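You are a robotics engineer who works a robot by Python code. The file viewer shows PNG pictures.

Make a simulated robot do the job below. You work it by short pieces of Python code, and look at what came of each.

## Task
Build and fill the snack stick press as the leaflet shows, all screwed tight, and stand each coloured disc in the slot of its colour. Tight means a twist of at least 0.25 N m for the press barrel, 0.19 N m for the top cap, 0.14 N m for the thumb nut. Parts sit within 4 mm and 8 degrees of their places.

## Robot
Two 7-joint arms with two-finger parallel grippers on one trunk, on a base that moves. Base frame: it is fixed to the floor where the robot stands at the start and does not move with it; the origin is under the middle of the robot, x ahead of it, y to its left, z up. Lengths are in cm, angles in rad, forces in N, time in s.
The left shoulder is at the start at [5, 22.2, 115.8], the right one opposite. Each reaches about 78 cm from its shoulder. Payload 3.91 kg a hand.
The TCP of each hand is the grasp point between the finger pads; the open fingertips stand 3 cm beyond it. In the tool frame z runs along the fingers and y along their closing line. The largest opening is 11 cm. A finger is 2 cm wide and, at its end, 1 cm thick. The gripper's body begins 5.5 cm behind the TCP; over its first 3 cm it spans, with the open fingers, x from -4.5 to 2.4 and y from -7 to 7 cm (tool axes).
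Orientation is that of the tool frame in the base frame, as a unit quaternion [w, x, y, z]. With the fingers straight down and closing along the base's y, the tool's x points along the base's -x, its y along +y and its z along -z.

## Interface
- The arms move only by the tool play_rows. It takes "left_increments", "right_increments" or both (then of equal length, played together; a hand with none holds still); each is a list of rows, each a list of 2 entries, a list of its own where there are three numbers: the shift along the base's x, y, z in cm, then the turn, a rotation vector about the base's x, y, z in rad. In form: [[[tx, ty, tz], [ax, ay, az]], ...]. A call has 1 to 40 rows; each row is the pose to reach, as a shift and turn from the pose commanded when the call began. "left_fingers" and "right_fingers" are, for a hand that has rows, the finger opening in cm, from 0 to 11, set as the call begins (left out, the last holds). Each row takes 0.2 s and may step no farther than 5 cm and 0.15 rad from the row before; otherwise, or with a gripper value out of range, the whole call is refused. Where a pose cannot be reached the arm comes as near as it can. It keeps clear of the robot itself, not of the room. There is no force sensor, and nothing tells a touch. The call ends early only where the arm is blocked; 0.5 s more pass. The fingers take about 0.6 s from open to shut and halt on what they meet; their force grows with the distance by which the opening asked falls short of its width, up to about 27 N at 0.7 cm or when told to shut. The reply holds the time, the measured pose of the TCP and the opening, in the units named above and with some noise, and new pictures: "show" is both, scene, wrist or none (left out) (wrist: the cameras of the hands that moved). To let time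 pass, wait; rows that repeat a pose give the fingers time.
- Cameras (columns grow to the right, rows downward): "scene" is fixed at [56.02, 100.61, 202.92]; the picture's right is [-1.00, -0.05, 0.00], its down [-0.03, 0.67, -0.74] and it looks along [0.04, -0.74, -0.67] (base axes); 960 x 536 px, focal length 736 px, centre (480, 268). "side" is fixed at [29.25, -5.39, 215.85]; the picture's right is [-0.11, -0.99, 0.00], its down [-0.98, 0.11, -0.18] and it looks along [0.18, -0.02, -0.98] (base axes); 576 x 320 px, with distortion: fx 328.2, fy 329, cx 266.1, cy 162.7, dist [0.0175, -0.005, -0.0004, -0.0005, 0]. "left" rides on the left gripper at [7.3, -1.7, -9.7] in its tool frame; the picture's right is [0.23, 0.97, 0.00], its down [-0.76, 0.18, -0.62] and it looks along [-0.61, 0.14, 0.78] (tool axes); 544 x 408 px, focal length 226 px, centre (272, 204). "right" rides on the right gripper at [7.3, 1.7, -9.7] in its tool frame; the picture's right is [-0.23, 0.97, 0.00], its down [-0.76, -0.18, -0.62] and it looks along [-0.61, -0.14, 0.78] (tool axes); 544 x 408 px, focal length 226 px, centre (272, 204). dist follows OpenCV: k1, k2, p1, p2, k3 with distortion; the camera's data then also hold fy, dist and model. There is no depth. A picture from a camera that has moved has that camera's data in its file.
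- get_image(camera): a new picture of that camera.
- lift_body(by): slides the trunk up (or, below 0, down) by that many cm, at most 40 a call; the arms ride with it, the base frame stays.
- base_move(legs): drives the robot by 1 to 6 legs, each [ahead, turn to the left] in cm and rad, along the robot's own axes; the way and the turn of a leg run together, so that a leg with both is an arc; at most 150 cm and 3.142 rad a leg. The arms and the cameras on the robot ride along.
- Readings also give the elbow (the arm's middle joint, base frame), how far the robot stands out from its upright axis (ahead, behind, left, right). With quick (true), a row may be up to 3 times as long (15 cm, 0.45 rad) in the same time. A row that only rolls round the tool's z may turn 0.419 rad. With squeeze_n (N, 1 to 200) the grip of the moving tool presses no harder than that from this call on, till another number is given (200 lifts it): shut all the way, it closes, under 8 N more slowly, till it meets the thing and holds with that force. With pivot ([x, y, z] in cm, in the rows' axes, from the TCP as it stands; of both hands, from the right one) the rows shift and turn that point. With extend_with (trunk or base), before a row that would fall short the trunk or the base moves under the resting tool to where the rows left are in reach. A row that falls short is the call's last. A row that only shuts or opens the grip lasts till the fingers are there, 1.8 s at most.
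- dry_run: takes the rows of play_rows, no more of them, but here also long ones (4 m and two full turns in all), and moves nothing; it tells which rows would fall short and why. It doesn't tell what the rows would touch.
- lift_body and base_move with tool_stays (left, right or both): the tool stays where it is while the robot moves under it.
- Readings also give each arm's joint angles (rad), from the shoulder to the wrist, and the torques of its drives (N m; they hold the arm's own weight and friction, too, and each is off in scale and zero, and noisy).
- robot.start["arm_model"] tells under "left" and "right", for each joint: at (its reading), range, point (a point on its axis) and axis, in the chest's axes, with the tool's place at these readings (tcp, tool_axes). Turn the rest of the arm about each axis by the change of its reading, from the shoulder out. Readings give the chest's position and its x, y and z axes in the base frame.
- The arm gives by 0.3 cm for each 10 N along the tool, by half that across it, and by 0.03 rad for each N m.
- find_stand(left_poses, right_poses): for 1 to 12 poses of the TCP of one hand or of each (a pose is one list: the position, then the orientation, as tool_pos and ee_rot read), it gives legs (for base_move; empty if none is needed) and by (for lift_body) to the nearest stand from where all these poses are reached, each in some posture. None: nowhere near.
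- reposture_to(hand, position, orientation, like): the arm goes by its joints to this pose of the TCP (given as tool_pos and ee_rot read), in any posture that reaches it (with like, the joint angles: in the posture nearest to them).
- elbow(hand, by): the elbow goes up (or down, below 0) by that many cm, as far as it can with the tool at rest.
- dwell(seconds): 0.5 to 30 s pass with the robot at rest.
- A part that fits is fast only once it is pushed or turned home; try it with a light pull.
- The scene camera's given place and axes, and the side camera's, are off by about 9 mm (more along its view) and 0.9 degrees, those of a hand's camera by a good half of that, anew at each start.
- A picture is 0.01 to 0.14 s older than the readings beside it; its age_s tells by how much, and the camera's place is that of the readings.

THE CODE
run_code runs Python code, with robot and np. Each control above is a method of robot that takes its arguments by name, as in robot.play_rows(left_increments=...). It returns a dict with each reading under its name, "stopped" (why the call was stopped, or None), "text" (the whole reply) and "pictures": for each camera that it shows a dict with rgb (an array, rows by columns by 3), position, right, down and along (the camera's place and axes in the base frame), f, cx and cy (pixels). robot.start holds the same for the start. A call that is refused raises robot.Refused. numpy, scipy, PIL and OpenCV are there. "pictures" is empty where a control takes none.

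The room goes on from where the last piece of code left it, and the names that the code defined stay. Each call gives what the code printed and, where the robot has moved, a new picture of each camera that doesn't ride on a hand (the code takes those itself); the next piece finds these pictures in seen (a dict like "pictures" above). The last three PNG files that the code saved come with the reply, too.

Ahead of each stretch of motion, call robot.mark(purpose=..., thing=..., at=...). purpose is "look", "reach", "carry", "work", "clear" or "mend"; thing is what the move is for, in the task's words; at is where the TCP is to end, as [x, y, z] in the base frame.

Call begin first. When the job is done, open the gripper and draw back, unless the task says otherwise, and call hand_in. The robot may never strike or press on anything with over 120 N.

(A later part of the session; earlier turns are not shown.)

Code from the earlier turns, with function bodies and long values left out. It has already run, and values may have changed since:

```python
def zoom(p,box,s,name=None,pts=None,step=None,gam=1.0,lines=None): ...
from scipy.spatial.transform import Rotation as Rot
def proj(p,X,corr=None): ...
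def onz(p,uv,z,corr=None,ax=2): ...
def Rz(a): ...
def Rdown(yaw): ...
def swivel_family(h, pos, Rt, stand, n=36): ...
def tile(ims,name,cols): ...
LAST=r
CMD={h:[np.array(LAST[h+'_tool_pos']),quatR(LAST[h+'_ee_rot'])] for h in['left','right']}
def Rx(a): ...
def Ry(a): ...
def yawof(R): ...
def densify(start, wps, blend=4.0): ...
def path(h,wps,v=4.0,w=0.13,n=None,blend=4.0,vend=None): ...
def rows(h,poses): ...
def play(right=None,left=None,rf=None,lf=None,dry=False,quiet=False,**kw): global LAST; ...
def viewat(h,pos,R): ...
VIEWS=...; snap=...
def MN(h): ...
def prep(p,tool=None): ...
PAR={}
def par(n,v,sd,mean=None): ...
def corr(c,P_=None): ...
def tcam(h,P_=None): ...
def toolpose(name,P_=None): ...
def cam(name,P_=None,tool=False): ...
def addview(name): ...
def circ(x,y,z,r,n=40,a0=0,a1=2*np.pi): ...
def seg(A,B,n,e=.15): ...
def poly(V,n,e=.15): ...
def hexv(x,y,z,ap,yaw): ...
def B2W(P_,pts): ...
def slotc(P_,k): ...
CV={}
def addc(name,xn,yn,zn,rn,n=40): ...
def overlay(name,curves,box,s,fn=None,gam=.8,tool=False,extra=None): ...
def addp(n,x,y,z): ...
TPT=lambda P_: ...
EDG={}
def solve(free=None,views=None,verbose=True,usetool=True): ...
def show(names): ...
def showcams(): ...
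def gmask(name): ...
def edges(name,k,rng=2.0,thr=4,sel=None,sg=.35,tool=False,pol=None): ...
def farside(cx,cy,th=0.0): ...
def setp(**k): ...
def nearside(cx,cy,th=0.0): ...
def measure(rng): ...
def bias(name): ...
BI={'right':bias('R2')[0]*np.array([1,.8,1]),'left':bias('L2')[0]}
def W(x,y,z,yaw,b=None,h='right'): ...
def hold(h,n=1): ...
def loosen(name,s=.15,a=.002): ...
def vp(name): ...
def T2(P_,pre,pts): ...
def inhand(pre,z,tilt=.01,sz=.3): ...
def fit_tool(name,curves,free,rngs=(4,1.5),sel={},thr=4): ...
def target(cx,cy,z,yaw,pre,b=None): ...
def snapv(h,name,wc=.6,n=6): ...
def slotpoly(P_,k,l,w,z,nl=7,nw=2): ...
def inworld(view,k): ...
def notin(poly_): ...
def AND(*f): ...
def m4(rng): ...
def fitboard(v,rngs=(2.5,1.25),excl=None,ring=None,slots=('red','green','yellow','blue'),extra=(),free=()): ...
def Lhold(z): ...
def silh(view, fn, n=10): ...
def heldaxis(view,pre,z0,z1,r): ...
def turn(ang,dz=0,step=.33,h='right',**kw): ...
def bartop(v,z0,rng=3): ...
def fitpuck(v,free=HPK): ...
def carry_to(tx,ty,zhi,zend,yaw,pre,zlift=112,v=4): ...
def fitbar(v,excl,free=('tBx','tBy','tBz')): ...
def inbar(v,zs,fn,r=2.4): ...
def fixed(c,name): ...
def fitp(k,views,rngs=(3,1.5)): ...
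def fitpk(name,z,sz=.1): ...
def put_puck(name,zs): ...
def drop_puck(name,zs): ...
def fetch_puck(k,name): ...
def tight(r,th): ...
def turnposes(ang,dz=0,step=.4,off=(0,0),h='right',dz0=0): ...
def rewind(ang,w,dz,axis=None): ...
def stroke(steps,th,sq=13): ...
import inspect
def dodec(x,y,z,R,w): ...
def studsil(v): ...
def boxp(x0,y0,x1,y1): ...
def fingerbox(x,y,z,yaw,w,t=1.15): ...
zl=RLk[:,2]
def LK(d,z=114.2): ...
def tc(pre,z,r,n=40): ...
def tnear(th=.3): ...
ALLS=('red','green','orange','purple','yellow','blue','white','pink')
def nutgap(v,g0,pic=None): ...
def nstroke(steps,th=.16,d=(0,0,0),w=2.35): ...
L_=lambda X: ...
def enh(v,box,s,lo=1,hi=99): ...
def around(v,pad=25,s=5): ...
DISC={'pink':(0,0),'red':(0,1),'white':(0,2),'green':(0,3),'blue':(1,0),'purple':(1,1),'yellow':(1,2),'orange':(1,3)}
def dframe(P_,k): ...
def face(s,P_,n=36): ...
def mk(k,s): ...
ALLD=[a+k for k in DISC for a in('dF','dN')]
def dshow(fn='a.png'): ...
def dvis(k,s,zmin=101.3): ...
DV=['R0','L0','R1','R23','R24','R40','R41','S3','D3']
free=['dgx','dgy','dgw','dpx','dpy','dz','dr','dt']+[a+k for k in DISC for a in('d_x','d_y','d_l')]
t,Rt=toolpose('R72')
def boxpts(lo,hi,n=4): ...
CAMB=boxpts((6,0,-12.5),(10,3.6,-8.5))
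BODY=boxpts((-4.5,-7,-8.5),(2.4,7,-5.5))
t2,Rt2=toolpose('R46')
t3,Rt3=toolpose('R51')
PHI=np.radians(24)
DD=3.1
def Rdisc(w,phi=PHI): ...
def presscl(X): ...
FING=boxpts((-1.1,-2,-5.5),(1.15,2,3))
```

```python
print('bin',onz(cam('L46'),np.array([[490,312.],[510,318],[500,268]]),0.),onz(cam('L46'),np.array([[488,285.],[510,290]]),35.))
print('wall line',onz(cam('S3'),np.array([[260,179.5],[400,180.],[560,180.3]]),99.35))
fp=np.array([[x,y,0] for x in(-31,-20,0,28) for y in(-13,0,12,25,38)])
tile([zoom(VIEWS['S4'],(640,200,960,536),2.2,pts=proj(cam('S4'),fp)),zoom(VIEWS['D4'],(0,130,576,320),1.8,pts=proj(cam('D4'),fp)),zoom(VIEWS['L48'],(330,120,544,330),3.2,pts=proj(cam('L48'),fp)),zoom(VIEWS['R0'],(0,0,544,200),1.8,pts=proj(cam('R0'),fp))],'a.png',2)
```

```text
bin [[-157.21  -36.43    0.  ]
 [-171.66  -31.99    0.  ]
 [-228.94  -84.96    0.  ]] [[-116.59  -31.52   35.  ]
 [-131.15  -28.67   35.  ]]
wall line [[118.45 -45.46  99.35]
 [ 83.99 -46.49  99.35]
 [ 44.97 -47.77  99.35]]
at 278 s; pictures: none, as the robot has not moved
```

View /workdir/runs/start0/a.png

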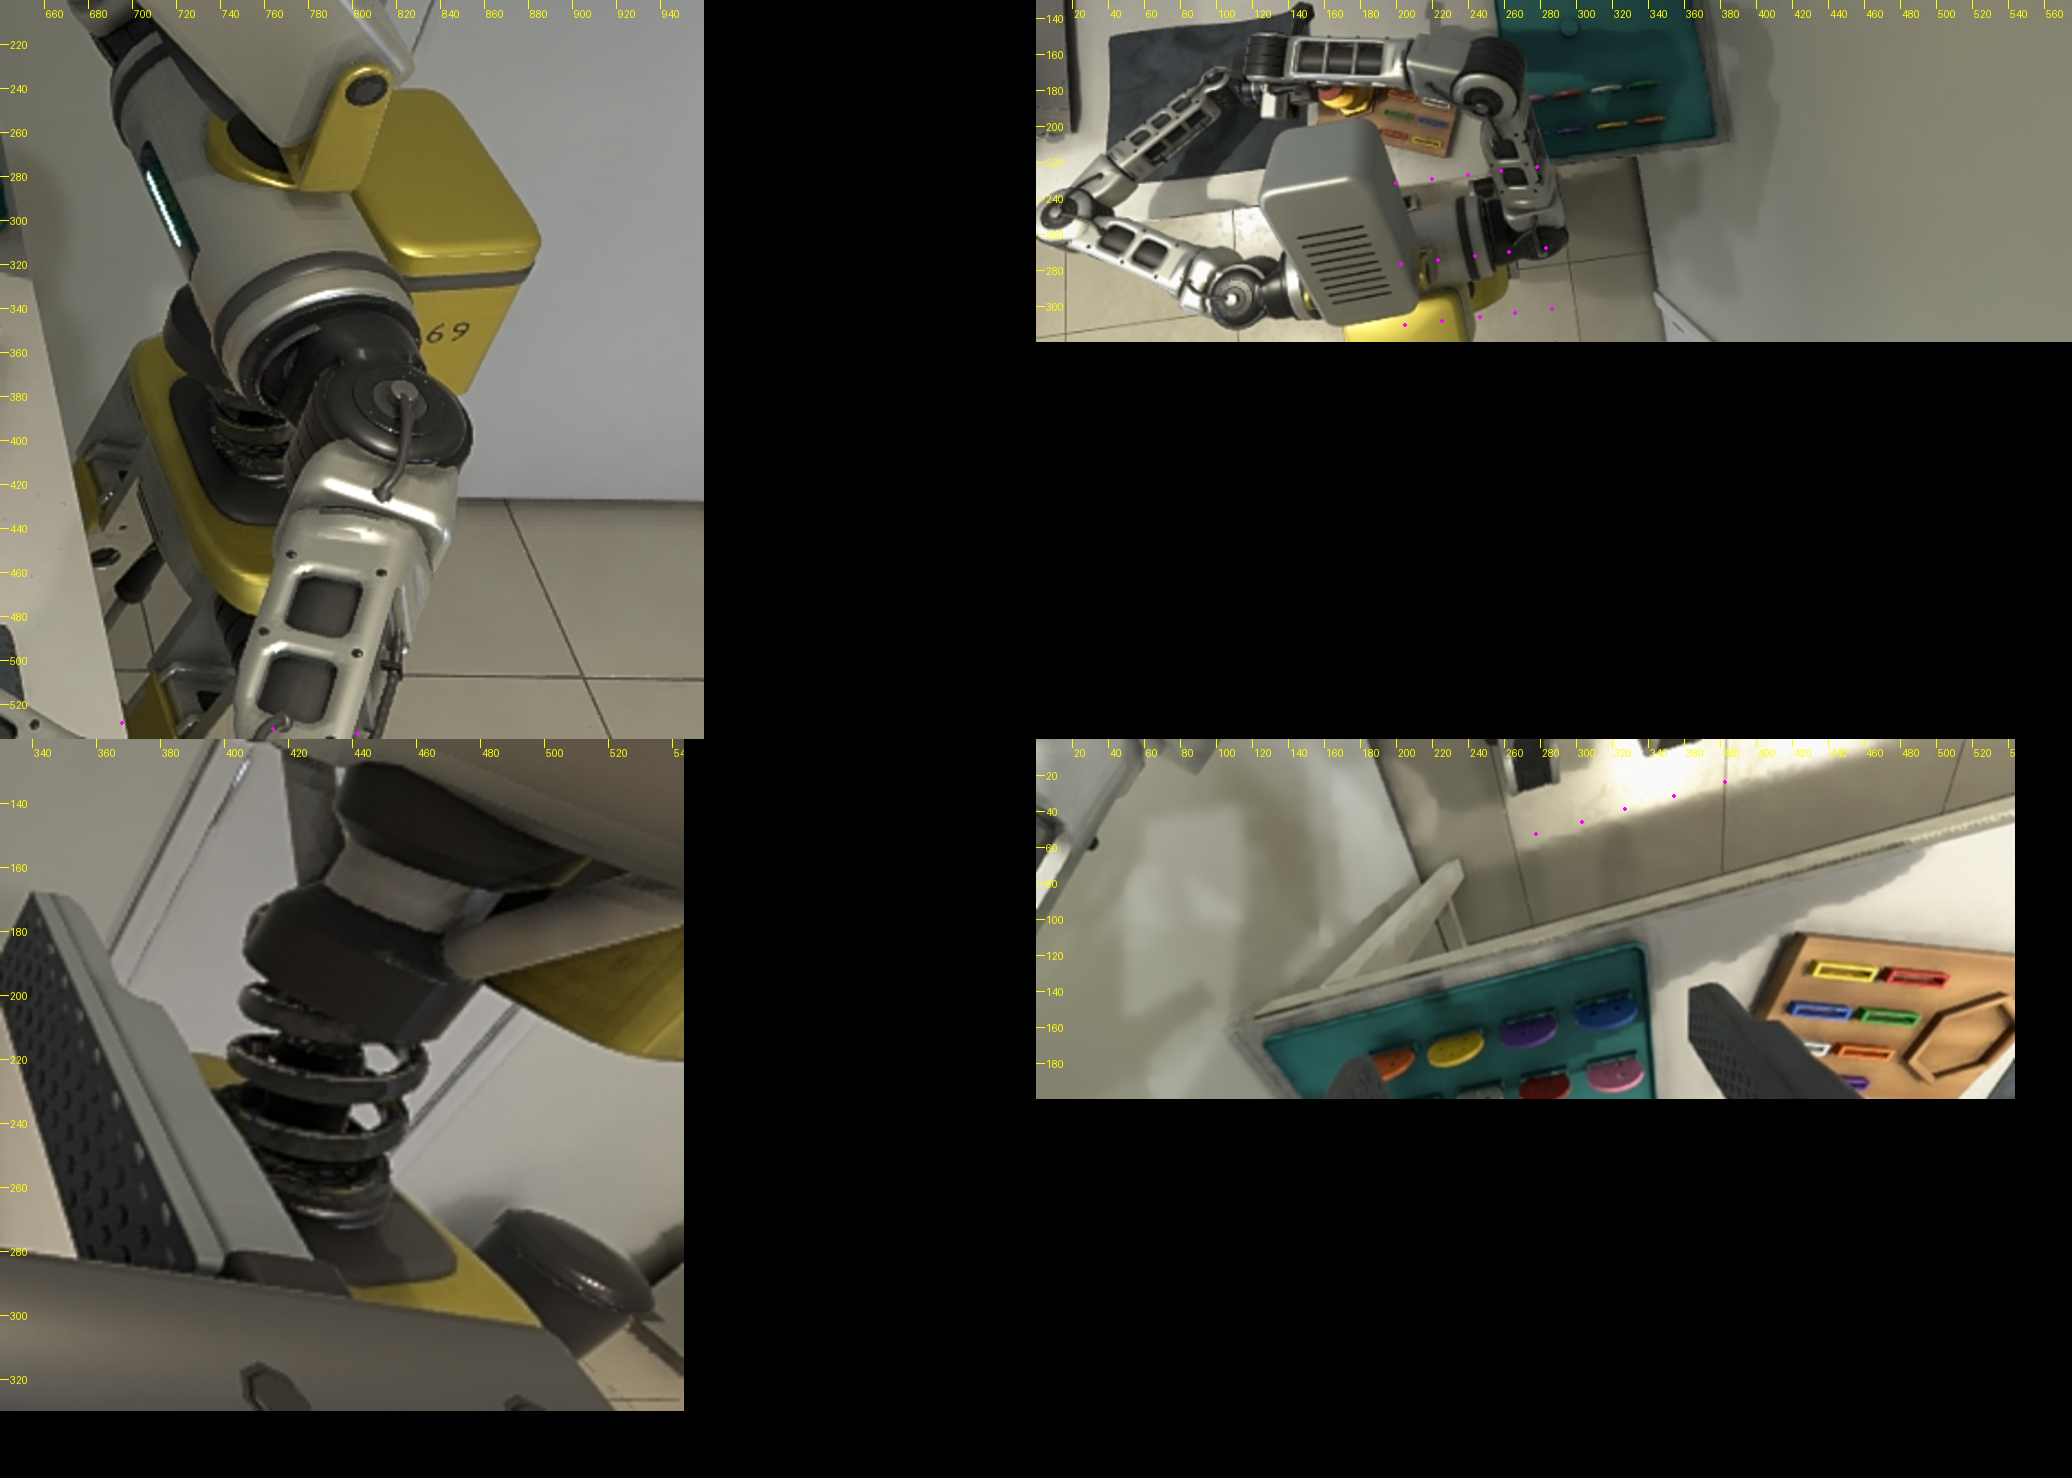

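```python
pl,Rl=CMD['left']; pr,Rr=CMD['right']; pl=pl.copy(); pr=pr.copy()
robot.mark(purpose="carry",thing="plunger (back down onto the dough)",at=[45.87,24.5,119.0])
r=play(right=[(pr+[0,0,-z],Rr) for z in(.45,.75,.8)],left=[(pl+[0,0,z],Rl) for z in(.1,.45,.75)],quiet=True)
print(r['right_joint torques'],r['left_joint torques'])
pl=CMD['left'][0].copy(); pr=CMD['right'][0].copy()
lp=hold('left',2)+path('left',[(pl-11*zl+[0,0,1.0],Rl)],v=2.2)
rp=hold('right',4)+[(np.r_[pr[:2],z],Rr) for z in(121.0,120.2,119.5,119.12,118.93)]
print(len(lp),len(rp),np.round([p for p,_ in lp],1))
r=play(right=rp,left=lp,lf=7)
snapv('left','L73',n=6); snapv('right','R73',n=4)
PAR.update(kx2=45.86,kz2=115.45,nx=45.88,nb=115.48)
overlay('L73',['capT','knT','knB','nutTW','colW'],(200,40,370,220),5,'a.png',gam=.7)
```

```text
[10.88, 5.99, 3.64, -5.4, -0.97, -0.62, 0.15] [9.8, 0.38, 7.46, 3.3, 1.0, 1.26, -0.16]
9 9 [[ 46.   26.1 114.5]
 [ 46.   26.1 114.5]
 [ 46.   26.6 114.5]
 [ 46.2  28.2 114.4]
 [ 46.4  30.4 114.4]
 [ 46.6  32.6 114.3]
 [ 46.9  34.8 114.2]
 [ 47.   36.4 114.2]
 [ 47.1  36.9 114.2]]
r t282.0 n 9 cmd [ 45.87  24.61 118.93] yaw -3.116 err [-0.03 -0.13  0.06] mrad [-0.  2.  0.] w 2.79
   q [2.391, 0.003, -1.927, 1.578, -0.717, 1.328, 1.405] tau [10.36, 4.92, 3.39, -4.16, -0.67, -0.21, 0.0] elb [40.71, -3.18, 143.7] chestz 122.13
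l t282.0 n 9 cmd [ 47.08  36.93 114.17] yaw 1.471 err [0.04 0.04 0.25] mrad [ 5. -1. -1.] w 6.99
   q [1.604, 1.216, -1.948, 1.754, 0.173, 1.312, -1.962] tau [7.51, 0.08, 6.15, 1.5, 0.8, 0.38, -0.12] elb [23.38, 65.04, 122.02] chestz 122.13
at 282 s; pictures: scene, side, a.png
```

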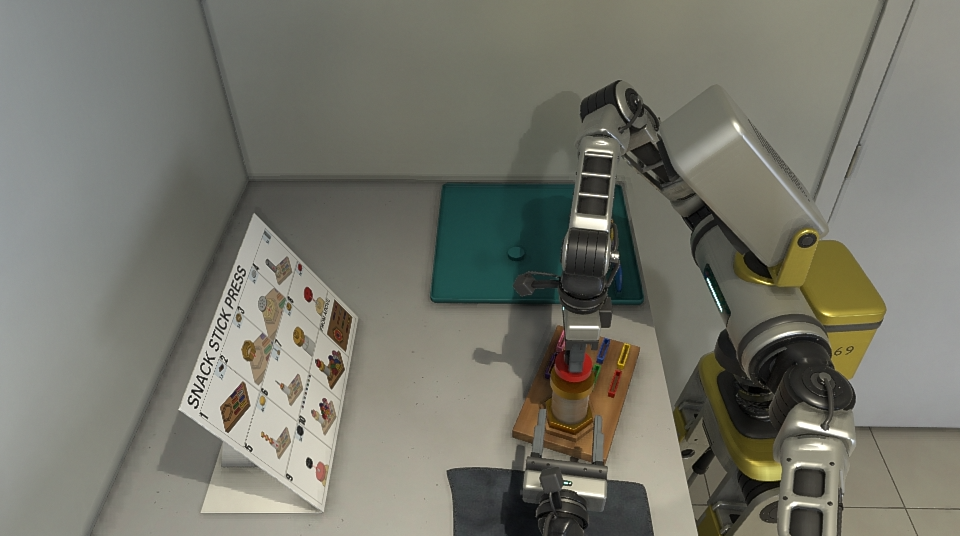

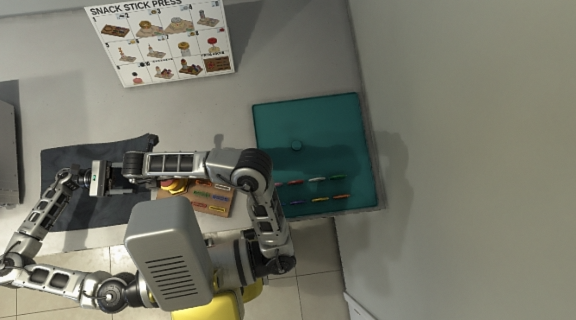

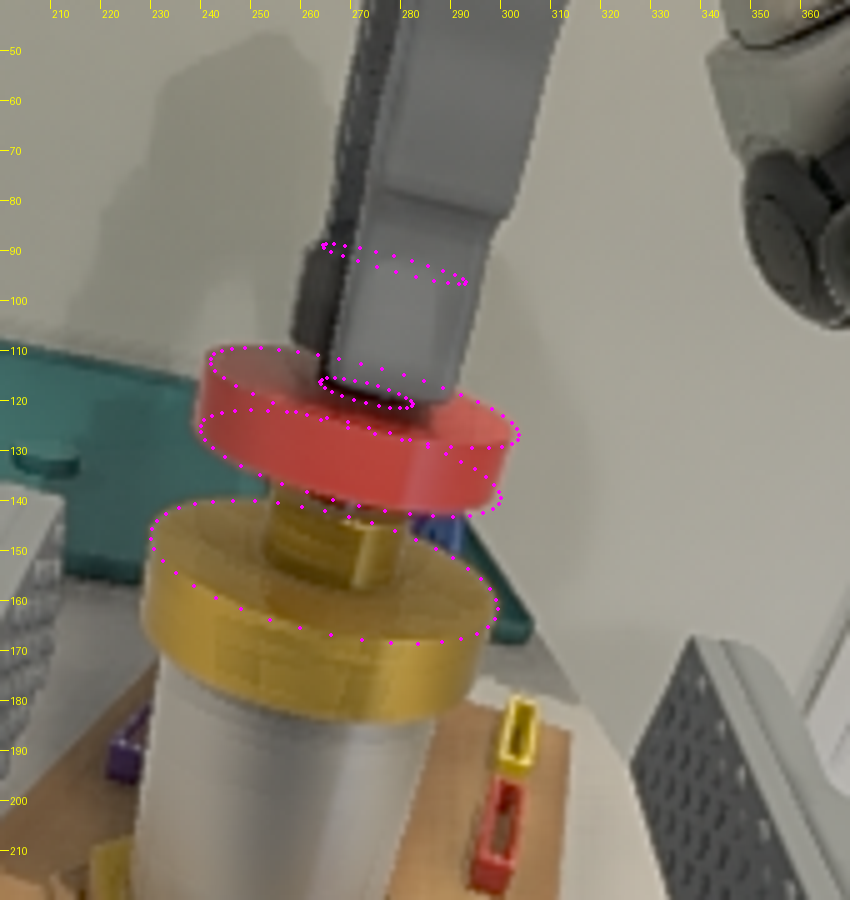

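```python
def DP(c,w,b=None,bi=None):
    R=Rdisc(w); p=(np.array(c,float)-DD*R[:,2]-(BI['right'] if bi is None else bi),R)
    return p if b is None else p+(b,)
BACK=13; sh=BACK*np.array([np.cos(.1235),np.sin(.1235),0])
c0=dframe(PAR,'red')[0]
pr,Rr=CMD['right']
rp=path('right',[(np.r_[pr[:2],123.],Rz(.08)@Rr,2.5),DP(c0+sh+[0,0,7.5],PAR['dgw'])],v=4,w=.135)
print(len(rp),play(right=rp,dry=True))
for p,R in rp: print(np.round(p,1),round(presscl(np.r_[CAMB,BODY,boxpts((-1.1,1.9,-5.5),(1.15,3.2,3)),boxpts((-1.1,-3.2,-5.5),(1.15,-1.9,3))]@R.T+p),1),end=' | ')
```

```text
15 every row is in reach
[ 45.9  24.6 119.8] 0.3 | [ 46.   24.  122.4] 1.7 | [ 46.6  21.1 122.1] 1.5 | [ 47.3  17.7 121.3] 2.2 | [ 48.1  14.2 120.4] 4.6 | [ 48.8  10.7 119.6] 7.6 | [ 49.5   7.3 118.7] 10.9 | [ 50.3   3.8 117.9] 14.2 | [ 51.    0.4 117. ] 17.6 | [ 51.7  -3.1 116.1] 21.2 | [ 52.5  -6.6 115.3] 24.8 | [ 53.2 -10.  114.4] 28.5 | [ 53.9 -13.5 113.6] 31.8 | [ 54.4 -15.9 113. ] 34.1 | [ 54.6 -16.8 112.8] 34.9 |
at 282 s; pictures: scene, side
```

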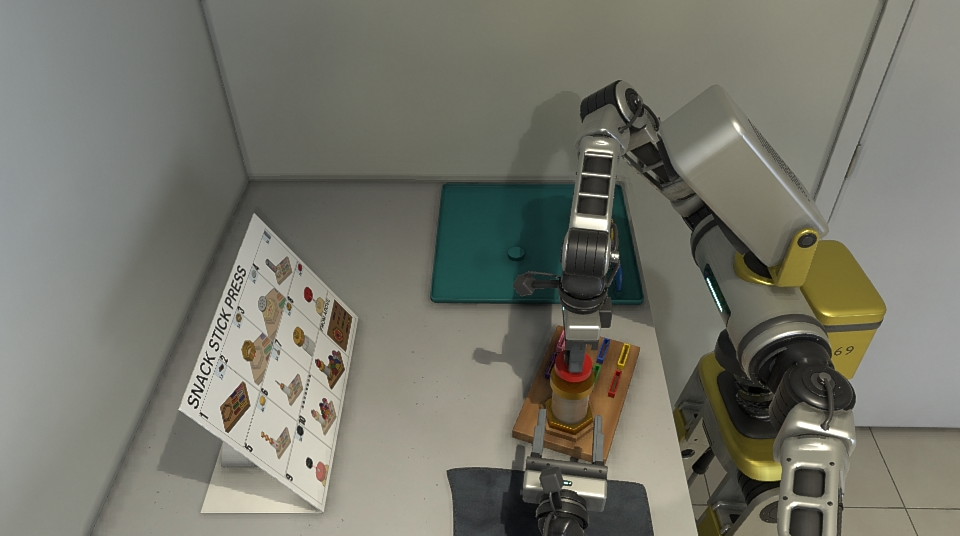

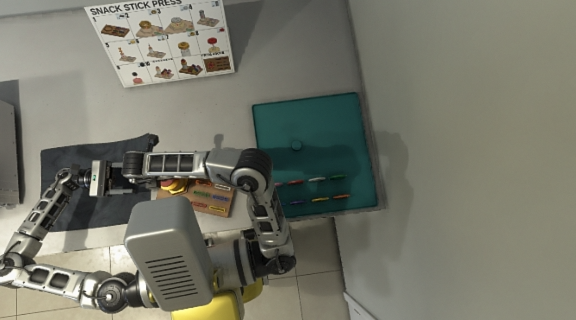

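```python
robot.mark(purpose="clear",thing="thumb nut",at=[45.9,24.5,123.5])
play(right=hold('right'),rf=4.6,quiet=True); print(LAST['right_gripper_width'])
pr,Rr=CMD['right']
rp=path('right',[(np.r_[pr[:2],123.8],Rz(.08)@Rr,2.0),DP(c0+sh+[0,0,7.5],PAR['dgw'])],v=4,w=.135)
robot.mark(purpose="reach",thing="red disc",at=list(map(float,DP(c0,PAR['dgw'])[0])))
r=play(right=rp)
old={h:[CMD[h][0].copy(),CMD[h][1].copy()] for h in CMD}; r0=r
r=robot.base_move(legs=[[-BACK,0]]); LAST=r
print(r['stopped'],r['robot x, y, heading'],r['chest position'],r['chest axes'],r['right_tool_pos'],r['right_ee_rot'],r['left_tool_pos'])
print(r0['robot x, y, heading'],r0['chest position'],r0['chest axes'],r0['right_tool_pos'],r0['left_tool_pos'])
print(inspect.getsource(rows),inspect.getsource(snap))
```

```text
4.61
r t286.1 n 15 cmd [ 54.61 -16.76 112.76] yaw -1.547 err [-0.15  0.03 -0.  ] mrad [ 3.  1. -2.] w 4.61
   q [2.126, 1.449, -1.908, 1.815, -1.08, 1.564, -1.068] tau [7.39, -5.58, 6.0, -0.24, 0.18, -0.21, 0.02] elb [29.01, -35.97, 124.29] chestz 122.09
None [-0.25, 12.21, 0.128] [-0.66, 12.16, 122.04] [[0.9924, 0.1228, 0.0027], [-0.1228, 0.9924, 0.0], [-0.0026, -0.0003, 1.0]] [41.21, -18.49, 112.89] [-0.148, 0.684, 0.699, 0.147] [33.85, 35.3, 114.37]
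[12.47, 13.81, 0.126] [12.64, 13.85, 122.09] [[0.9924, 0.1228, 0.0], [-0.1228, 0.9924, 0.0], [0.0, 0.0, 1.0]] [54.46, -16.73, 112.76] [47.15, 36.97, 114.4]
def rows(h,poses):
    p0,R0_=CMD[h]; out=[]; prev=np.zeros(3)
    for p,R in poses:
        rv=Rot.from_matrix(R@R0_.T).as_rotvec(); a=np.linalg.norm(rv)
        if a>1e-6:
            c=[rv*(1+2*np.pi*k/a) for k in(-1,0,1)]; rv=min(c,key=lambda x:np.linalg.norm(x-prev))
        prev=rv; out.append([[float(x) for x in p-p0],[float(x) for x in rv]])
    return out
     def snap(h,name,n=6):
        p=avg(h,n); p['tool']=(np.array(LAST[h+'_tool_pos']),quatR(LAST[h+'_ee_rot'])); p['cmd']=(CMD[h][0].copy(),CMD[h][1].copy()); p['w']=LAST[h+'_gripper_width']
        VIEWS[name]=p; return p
at 287 s; pictures: scene, side
```

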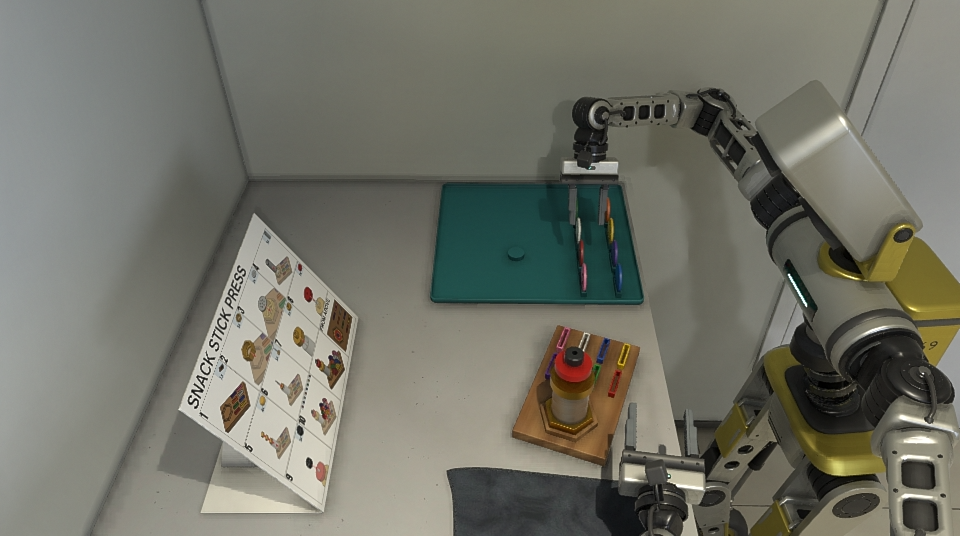

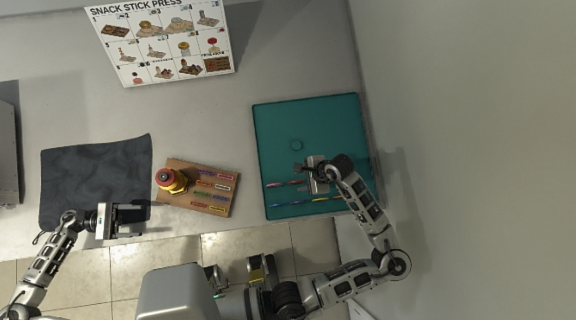

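```python
for h in CMD: CMD[h][0]=old[h][0]+np.array([-13.27,-1.72,0])
BI['right']=np.array([-.05,0,.05])
snapv('right','R74',wc=.3,n=8); loosen('R74',.25,.004)
print(VIEWS['R74']['T'][0],CMD['right'][0],Rot.from_matrix(VIEWS['R74']['T'][1]@CMD['right'][1].T).as_rotvec())
overlay('R74',ALLD+['board'],(0,0,544,300),2.6,'a.png')
```

```text
[ 41.26 -18.5  112.84] [ 41.34 -18.48 112.76] [ 0. -0. -0.]
at 287 s; pictures: a.png
```

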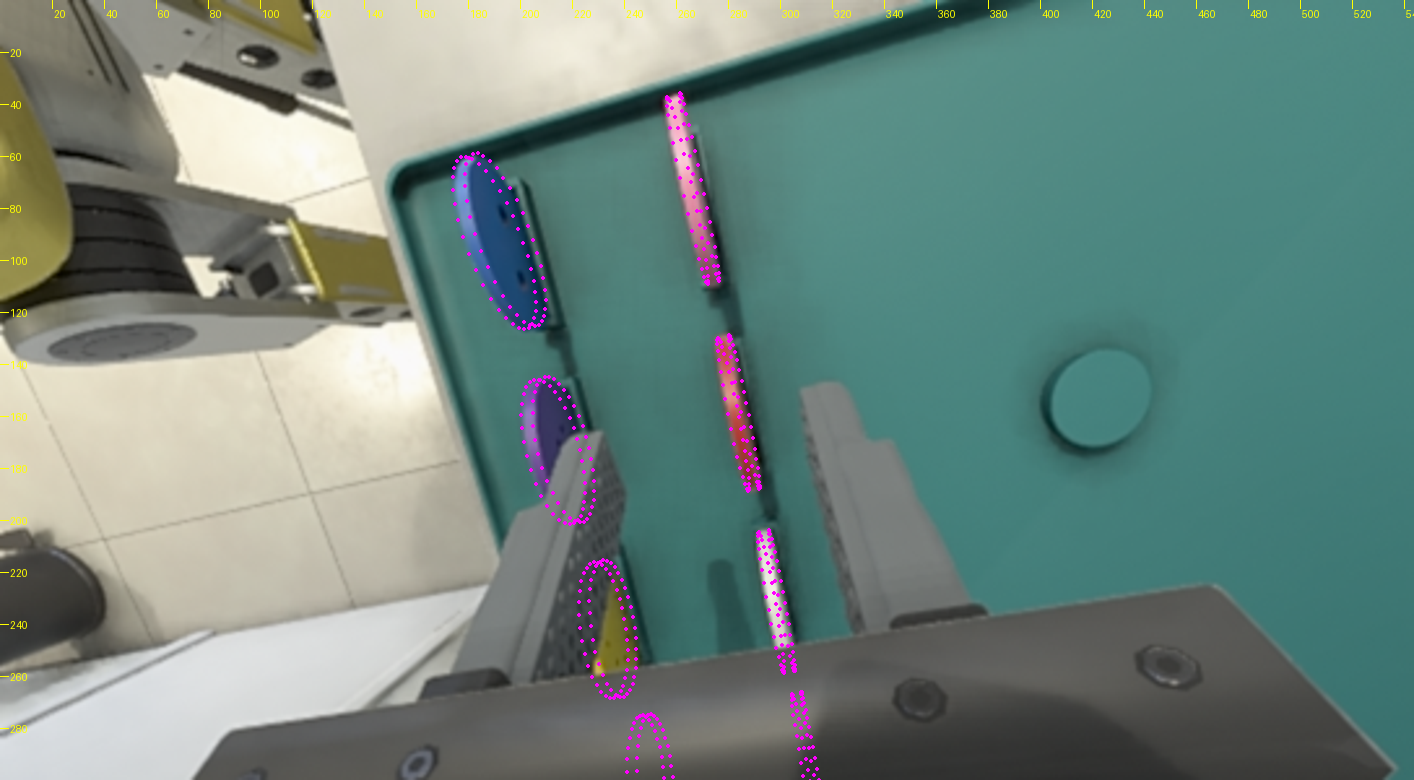

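```python
LEFT=set(DISC)
def fitdiscs(v,ks=None,rngs=(2.5,1.25),verbose=True):
    for rng in rngs:
        for k in (ks or LEFT):
            for a,s in(('dF',1),('dN',-1)): edges(v,a+k,rng=rng,thr=5,sel=dvis2(k,s),sg=.5)
        solve(free=vp(v),views=[v],verbose=verbose and rng==rngs[-1])
    b=bias(v); print(v,'bias',np.round(b[0],3),'mrad',np.round(b[1]*1000,1)); return b
def dvis2(k,s,zmin=101.3):
    def f(i,X_,c):
        cc,R=dframe(PAR,k); n=R[:,0]*s; rad=X_-cc-n*PAR['dt']/2; rad/=np.linalg.norm(rad); d=c['position']-X_; d/=np.linalg.norm(d)
        if X_[2]<zmin: return False
        fv=n@d; rv=rad@d
        return (fv>.06 and rv<0) or (fv<0 and rv>0.15) or (fv>0 and rv>.45)
    return f
b=fitdiscs('R74')
BI['right']=np.round(b[0],2)
p=DP(c0,PAR['dgw']); print(p[0])
rp=path('right',[DP(c0+[0,0,4.2],PAR['dgw'],1.5),p],v=2.6)
print(len(rp))
r=play(right=rp,rf=2.0)
snapv('right','R75',n=6); loosen('R75',.1,.003); fitdiscs('R75')
overlay('R75',ALLD,(150,0,400,280),4,'a.png')
```

```text
R74/dFred:1.1 R74/dNred:0.8 R74/dFwhite:1.2 R74/dNwhite:0.7 R74/dFpink:1.2 R74/dNpink:0.7 R74/dFblue:0.5 R74/dNblue:0.2 R74/dFpurple:0.6 R74/dNpurple:0.4
R74 bias [-0.09 -0.01  0.24] mrad [ 3.5 -1.1 -6.7]
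[ 41.86 -18.37 105.02]
5
r t288.5 n 5 cmd [ 41.86 -18.37 105.02] yaw -1.547 err [ 0.2   0.16 -0.01] mrad [ 3. -4. -3.] w 2.02
   q [1.955, 1.463, -1.976, 1.838, -1.157, 1.351, -1.15] tau [7.18, -4.12, 5.98, -0.18, 0.24, -0.2, -0.01] elb [15.95, -37.54, 123.28] chestz 122.08
R75/dFred:1.4 R75/dFpink:2.6 R75/dFblue:1.5 R75/dNblue:0.6 R75/dFpurple:0.7 R75/dNpurple:0.7 R75/dNred:0.9
R75 bias [0.1  0.17 0.01] mrad [ 1.  -5.5  2.5]
at 289 s; pictures: scene, side, a.png
```

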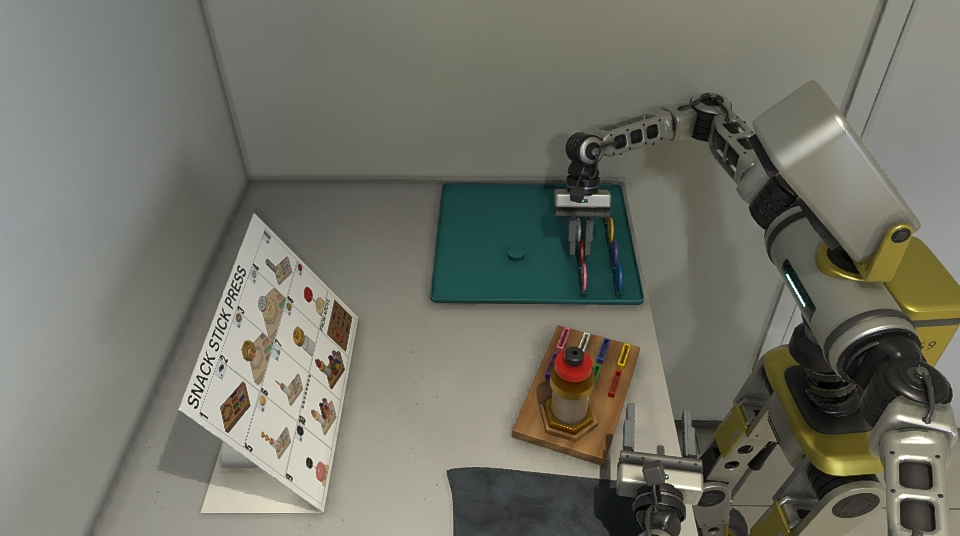

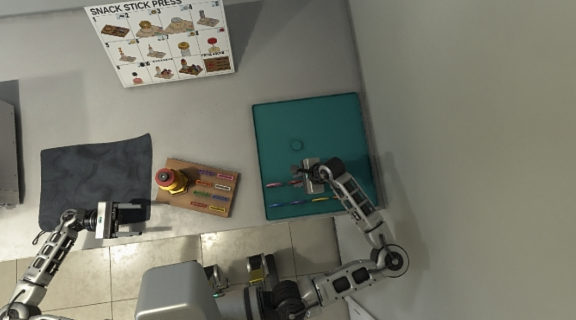

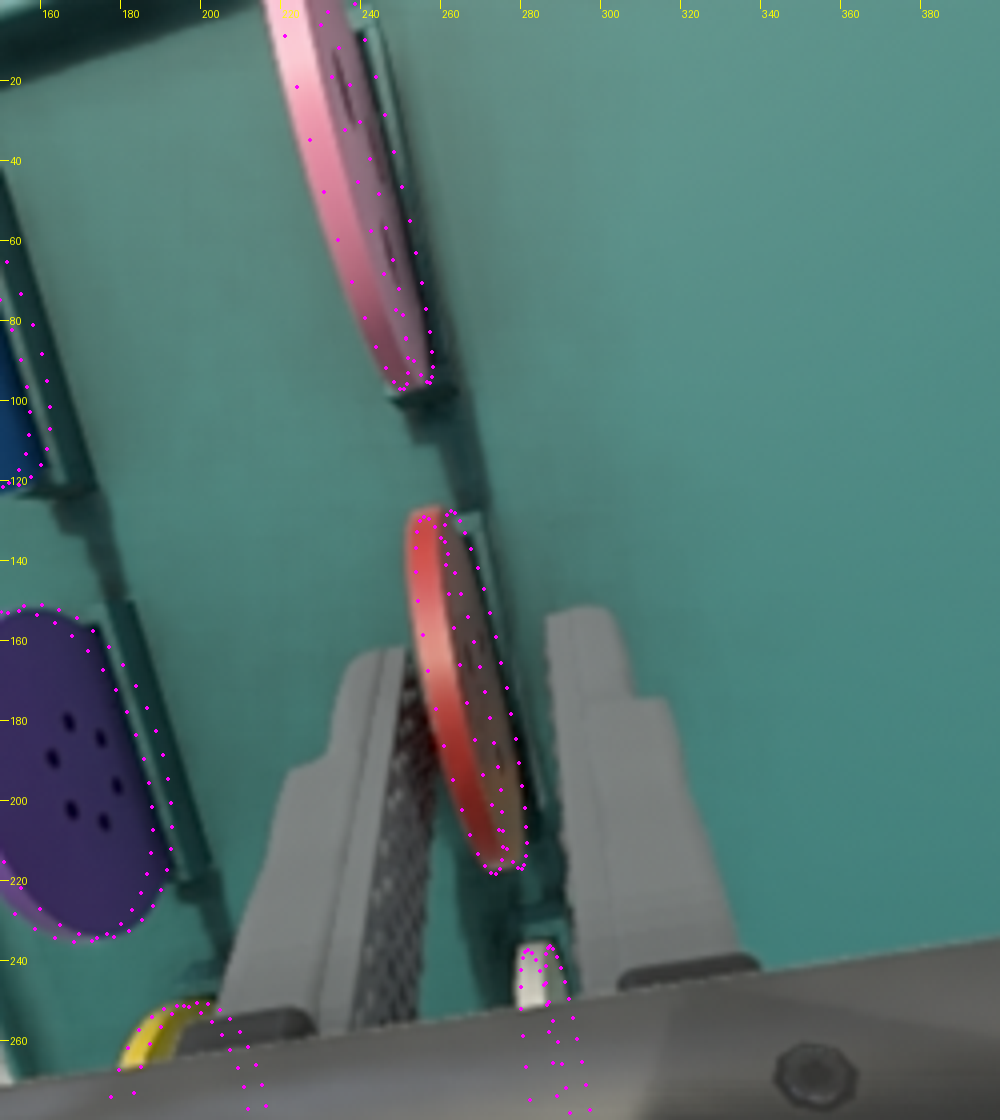

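```python
def hdisc(s):
    def f(P_):
        q=face(s,P_,48)[...,[1,0,2]]
        R=Rot.from_rotvec([P_['Da'],0,P_['Dw']]).as_matrix()
        return q@R.T+np.array([P_['Dx'],P_['Dy'],P_['Dz']])
    return f
CV['hF']=hdisc(1); CV['hN']=hdisc(-1)
def hvis(s,free_bottom=False,Rt=None):
    def f(i,X_,c):
        cc=np.array([PAR['Dx'],PAR['Dy'],PAR['Dz']]); rad=X_-cc; rad[1]=0; rad/=np.linalg.norm(rad); d=c['position']-X_; d/=np.linalg.norm(d)
        dn=np.array([-np.sin(PHI),0,np.cos(PHI)])
        if not free_bottom and rad@dn>.35: return False
        fv=s*d[1]; rv=rad@d
        return (fv>.06 and rv<0) or (fv<0 and rv>0.1) or (fv>0 and rv>.3)
    return f
def fithand(v,held=False,y0=0,rngs=(4,2,1.25),reset=True):
    if reset:
        for n,val,sd in(('Dx',0,.3),('Dy',y0,.3),('Dz',DD,.3),('Da',0,.006),('Dw',0,.008)): par(n,val,sd)
    fit_tool(v,['hF','hN'],['Dx','Dy','Dz','Da','Dw'],rngs=rngs,sel={'hF':hvis(1,held),'hN':hvis(-1,held)},thr=4)
fithand('R75',y0=-.3)
fitdiscs('R75',rngs=(4,2.5,1.25))
tile([overlay('R75',['hF','hN'],(220,110,320,240),7,tool=True),overlay('R75',ALLD,(130,0,330,270),3.4)],'a.png',2)
```

```text
n 42 rms 0.78
Dx=0.009±0.026, Dy=-0.287±0.011, Dz=2.832±0.047, Da=0.007±0.003, Dw=-0.005±0.002
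R75/dFred:0.7 R75/dFpink:0.6 R75/dFblue:0.5 R75/dNblue:0.5 R75/dFpurple:0.4 R75/dNpurple:0.7 R75/dNred:0.8 R75/dNpink:0.6
R75 bias [0.19 0.12 0.11] mrad [ 4.4 -3.3 -5.5]
at 289 s; pictures: a.png
```

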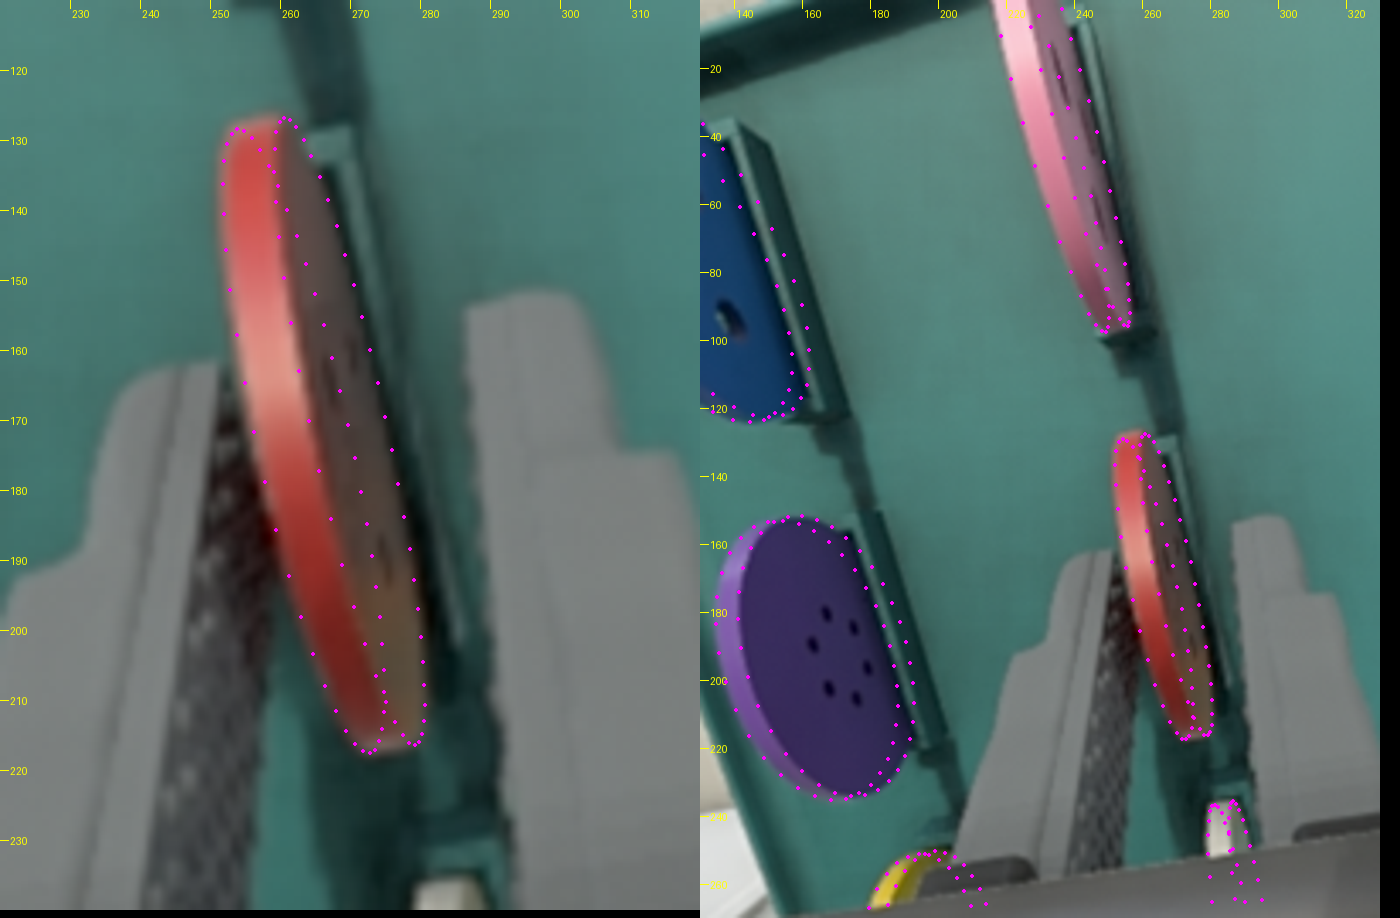

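```python
BI['right']=np.array([.18,.12,.08]); BIT=BI['right'].copy(); BIB=BI['right'].copy()
PLACED=[]
def slotC(k,z=None): return B2W(PAR,[*slotc(PAR,k),PAR['zb']+PAR['dr'] if z is None else z])
def disccl(X,skip=()):
    out=[99]
    for c,w in [(dframe(PAR,k)[0],PAR['dgw']) for k in LEFT if k not in skip]+[(slotC(k),PAR['byaw']) for k in PLACED if k not in skip]:
        q=(X-c)@Rz(w); out.append(np.hypot(np.maximum(np.abs(q[:,0])-.21,0),np.maximum(np.hypot(q[:,1],q[:,2])-2.82,0)).min())
    return min(out)
def fingers(w): return np.concatenate([np.r_[boxpts((-1.1,s*w/2,.2),(1.15,s*(w/2+1.1),3),6),boxpts((-1.1,s*w/2,-5.5),(1.15,s*(w/2+2),.2),6)] for s in(-1,1)])
HELD=lambda: face(0,PAR,36)[:,0][:,[1,0,2]]+[0,0,DD]
def check(ps,w,held,skip=(),bi=None):
    X0=np.r_[CAMB,BODY,fingers(w)]
    if held: X0=np.r_[X0,HELD()]
    pp=[CMD['right']]+list(ps); m1=m2=99; ymin=99
    for (pa,Ra),(pb,Rb) in zip(pp[:-1],pp[1:]):
        for s in(.25,.5,.75,1):
            X=(X0@Ra.T+pa)*(1-s)+(X0@Rb.T+pb)*s+BI['right']; m1=min(m1,disccl(X,skip)); m2=min(m2,presscl(X)); ymin=min(ymin,X[:,1].min())
    print('rows',len(ps),'clear: discs %.2f press %.2f ymin %.1f'%(m1,m2,ymin)); return min(m1,m2)
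def grasp(d):
    p0,R0=CMD['right']
    if np.linalg.norm(d)>.12:
        play(right=[(p0+R0@np.array(d),R0)],quiet=True); r=play(right=hold('right'),rf=0)
    else: r=play(right=[(p0+R0@np.array(d),R0)],rf=0)
    return r
r=grasp([0,-.28,0])
snapv('right','R76',n=6); fithand('R76')
def carrypath(k,zh=109.6,hov=1.6):
    p0,R0=CMD['right']; c=slotC(k); w=PAR['byaw']; Dh=np.array([PAR['Dx'],0,PAR['Dz']-DD]); o=Rdisc(w)@Dh
    z0=(p0+BI['right']+DD*R0[:,2])[2]
    return path('right',[(p0+[0,0,zh-z0],R0,3.2),DP(np.r_[c[:2],zh]-o,w,2.6,BIB),DP(c+[0,0,hov]-o,w,None,BIB)],v=3.6)
rp=carrypath('red'); check(rp,.4,True,skip=['red']); print(play(right=rp,dry=True)); print(np.round([p for p,_ in rp],1))
overlay('R76',['hF','hN'],(220,110,320,240),7,'a.png',tool=True)
```

```text
r t289.6 n 1 cmd [ 41.58 -18.38 105.02] yaw -1.547 err [0.19 0.01 0.03] mrad [ 3. -4. -3.] w 0.32
   q [1.958, 1.473, -1.972, 1.85, -1.161, 1.356, -1.145] tau [6.97, -3.33, 6.02, -0.19, 0.26, -0.19, -0.04] elb [15.35, -37.72, 123.08] chestz 122.08
n 19 rms 0.75
Dx=0.036±0.074, Dy=0.007±0.038, Dz=2.838±0.226, Da=0.001±0.005, Dw=0.002±0.008
rows 15 clear: discs 1.56 press 4.02 ymin -26.0
every row is in reach
[[ 41.6 -18.4 105.8]
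 [ 41.6 -18.4 108.3]
 [ 41.5 -17.6 111.5]
 [ 41.1 -14.5 112.3]
 [ 40.6 -11.1 112.3]
 [ 40.1  -7.7 112.3]
 [ 39.7  -4.4 112.2]
 [ 39.2  -1.  112.2]
 [ 38.8   2.4 112.2]
 [ 38.3   5.8 112.2]
 [ 37.9   9.2 112.1]
 [ 37.4  12.5 112.1]
 [ 37.   15.7 111.4]
 [ 36.9  16.1 109. ]
 [ 36.9  16.1 108.2]]
at 290 s; pictures: scene, side, a.png
```

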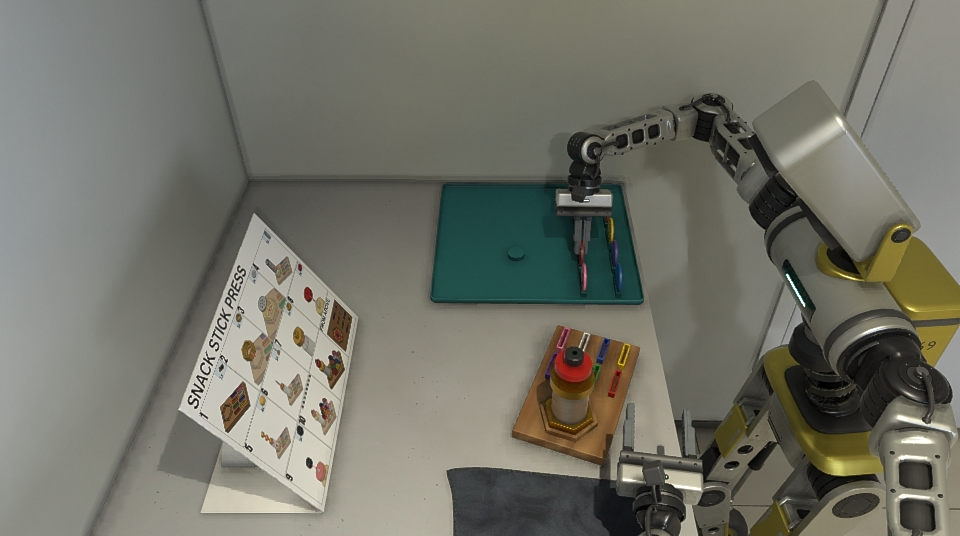

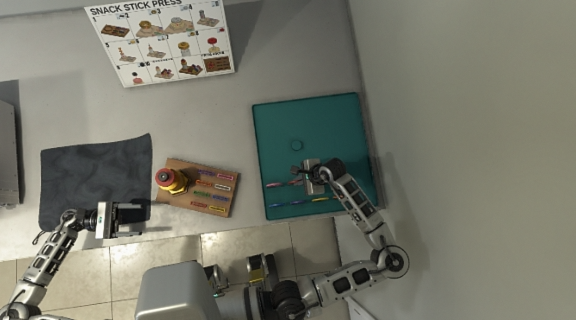

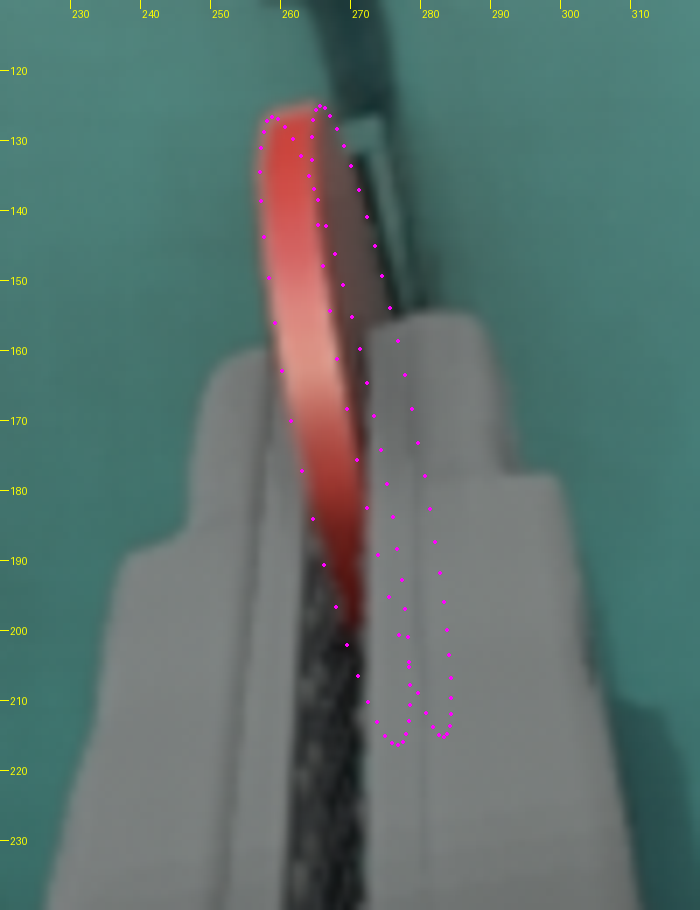

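```python
PAR.update(Dx=-.02,Dy=0,Dz=2.89,Da=0,Dw=0)
robot.mark(purpose="carry",thing="red disc",at=list(map(float,DP(slotC('red'),PAR['byaw'])[0])))
rp=carrypath('red'); r=play(right=rp); LEFT.discard('red')
snapv('right','R77',n=6); snapv('left','L77',n=6); loosen('R77',.15,.003)
SL=[a+k for k in ALLS for a in('so_','si_')]
CV['hF77']=inworld('R77','hF'); CV['hN77']=inworld('R77','hN')
overlay('R77',SL+['board','hF77'],(130,0,480,280),4,'a.png')
overlay('L77',SL+['board','hF77','capT'],(120,60,320,250),5,'b.png')
```

```text
r t293.0 n 15 cmd [ 36.93  16.11 108.31] yaw -1.893 err [0.18 0.08 0.01] mrad [ 6. -1. -6.] w 0.32
   q [2.056, 0.499, -1.957, 2.084, -1.431, 0.859, 0.421] tau [11.18, 0.16, 5.37, -1.73, -0.18, -0.43, -0.03] elb [32.8, -18.72, 133.82] chestz 122.04
Traceback (most recent call last):
  File "code14", line 77, in overlay
    c=cam(name,tool=tool); pts=[proj(c,CV[k](PAR)[:,0]) for k in curves]
                                       ~~~~~^^^^^
  File "code20", line 22, in <lambda>
    CV['so_'+k]=(lambda k: lambda P_: slotpoly(P_,k,P_['slo'],P_['swo'],P_['zs']))(k)
                                      ~~~~~~~~^^^^^^^^^^^^^^^^^^^^^^^^^^^^^^^^^^^
  File "code20", line 19, in slotpoly
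    cx,cy=slotc(P_,k); V=[[cx-w,cy-l,z],[cx+w,cy-l,z],[cx+w,cy+l,z],[cx-w,cy+l,z]]
          ~~~~~^^^^^^
  File "code14", line 59, in slotc
    def slotc(P_,k): i,j=SL[k]; return np.array([P_['sx0']+i*P_['sdx'],P_['sy0']+j*P_['sdy']])
                         ~~^^^
TypeError: list indices must be integers or slices, not str
at 293 s; pictures: scene, side
```

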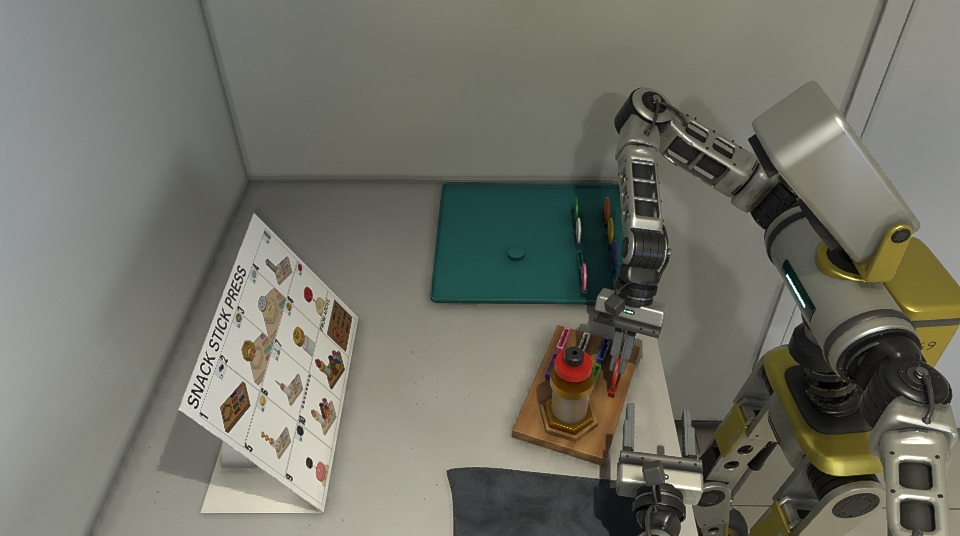

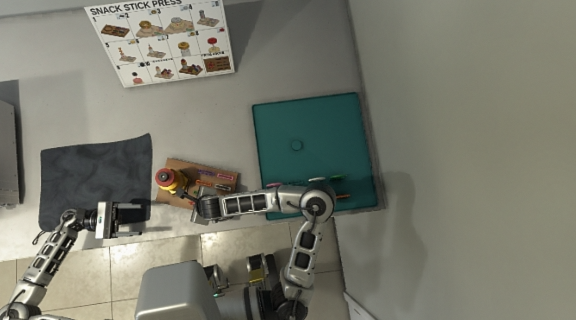

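```python
SLC=list(SL); SL={k:(i%4-1.5,i//4) for i,k in enumerate(ALLS)}
print({k:np.round(slotc(PAR,k),2).tolist() for k in ALLS})
overlay('R77',SLC+['board','hF77'],(130,0,480,280),4,'a.png')
overlay('L77',SLC+['board','hF77','capT'],(120,60,320,250),5,'b.png')
```

```text
{'red': [-5.69, -9.47], 'green': [-1.87, -9.47], 'orange': [1.94, -9.47], 'purple': [5.76, -9.47], 'yellow': [-5.69, -16.3], 'blue': [-1.87, -16.3], 'white': [1.94, -16.3], 'pink': [5.76, -16.3]}
at 293 s; pictures: a.png, b.png
```

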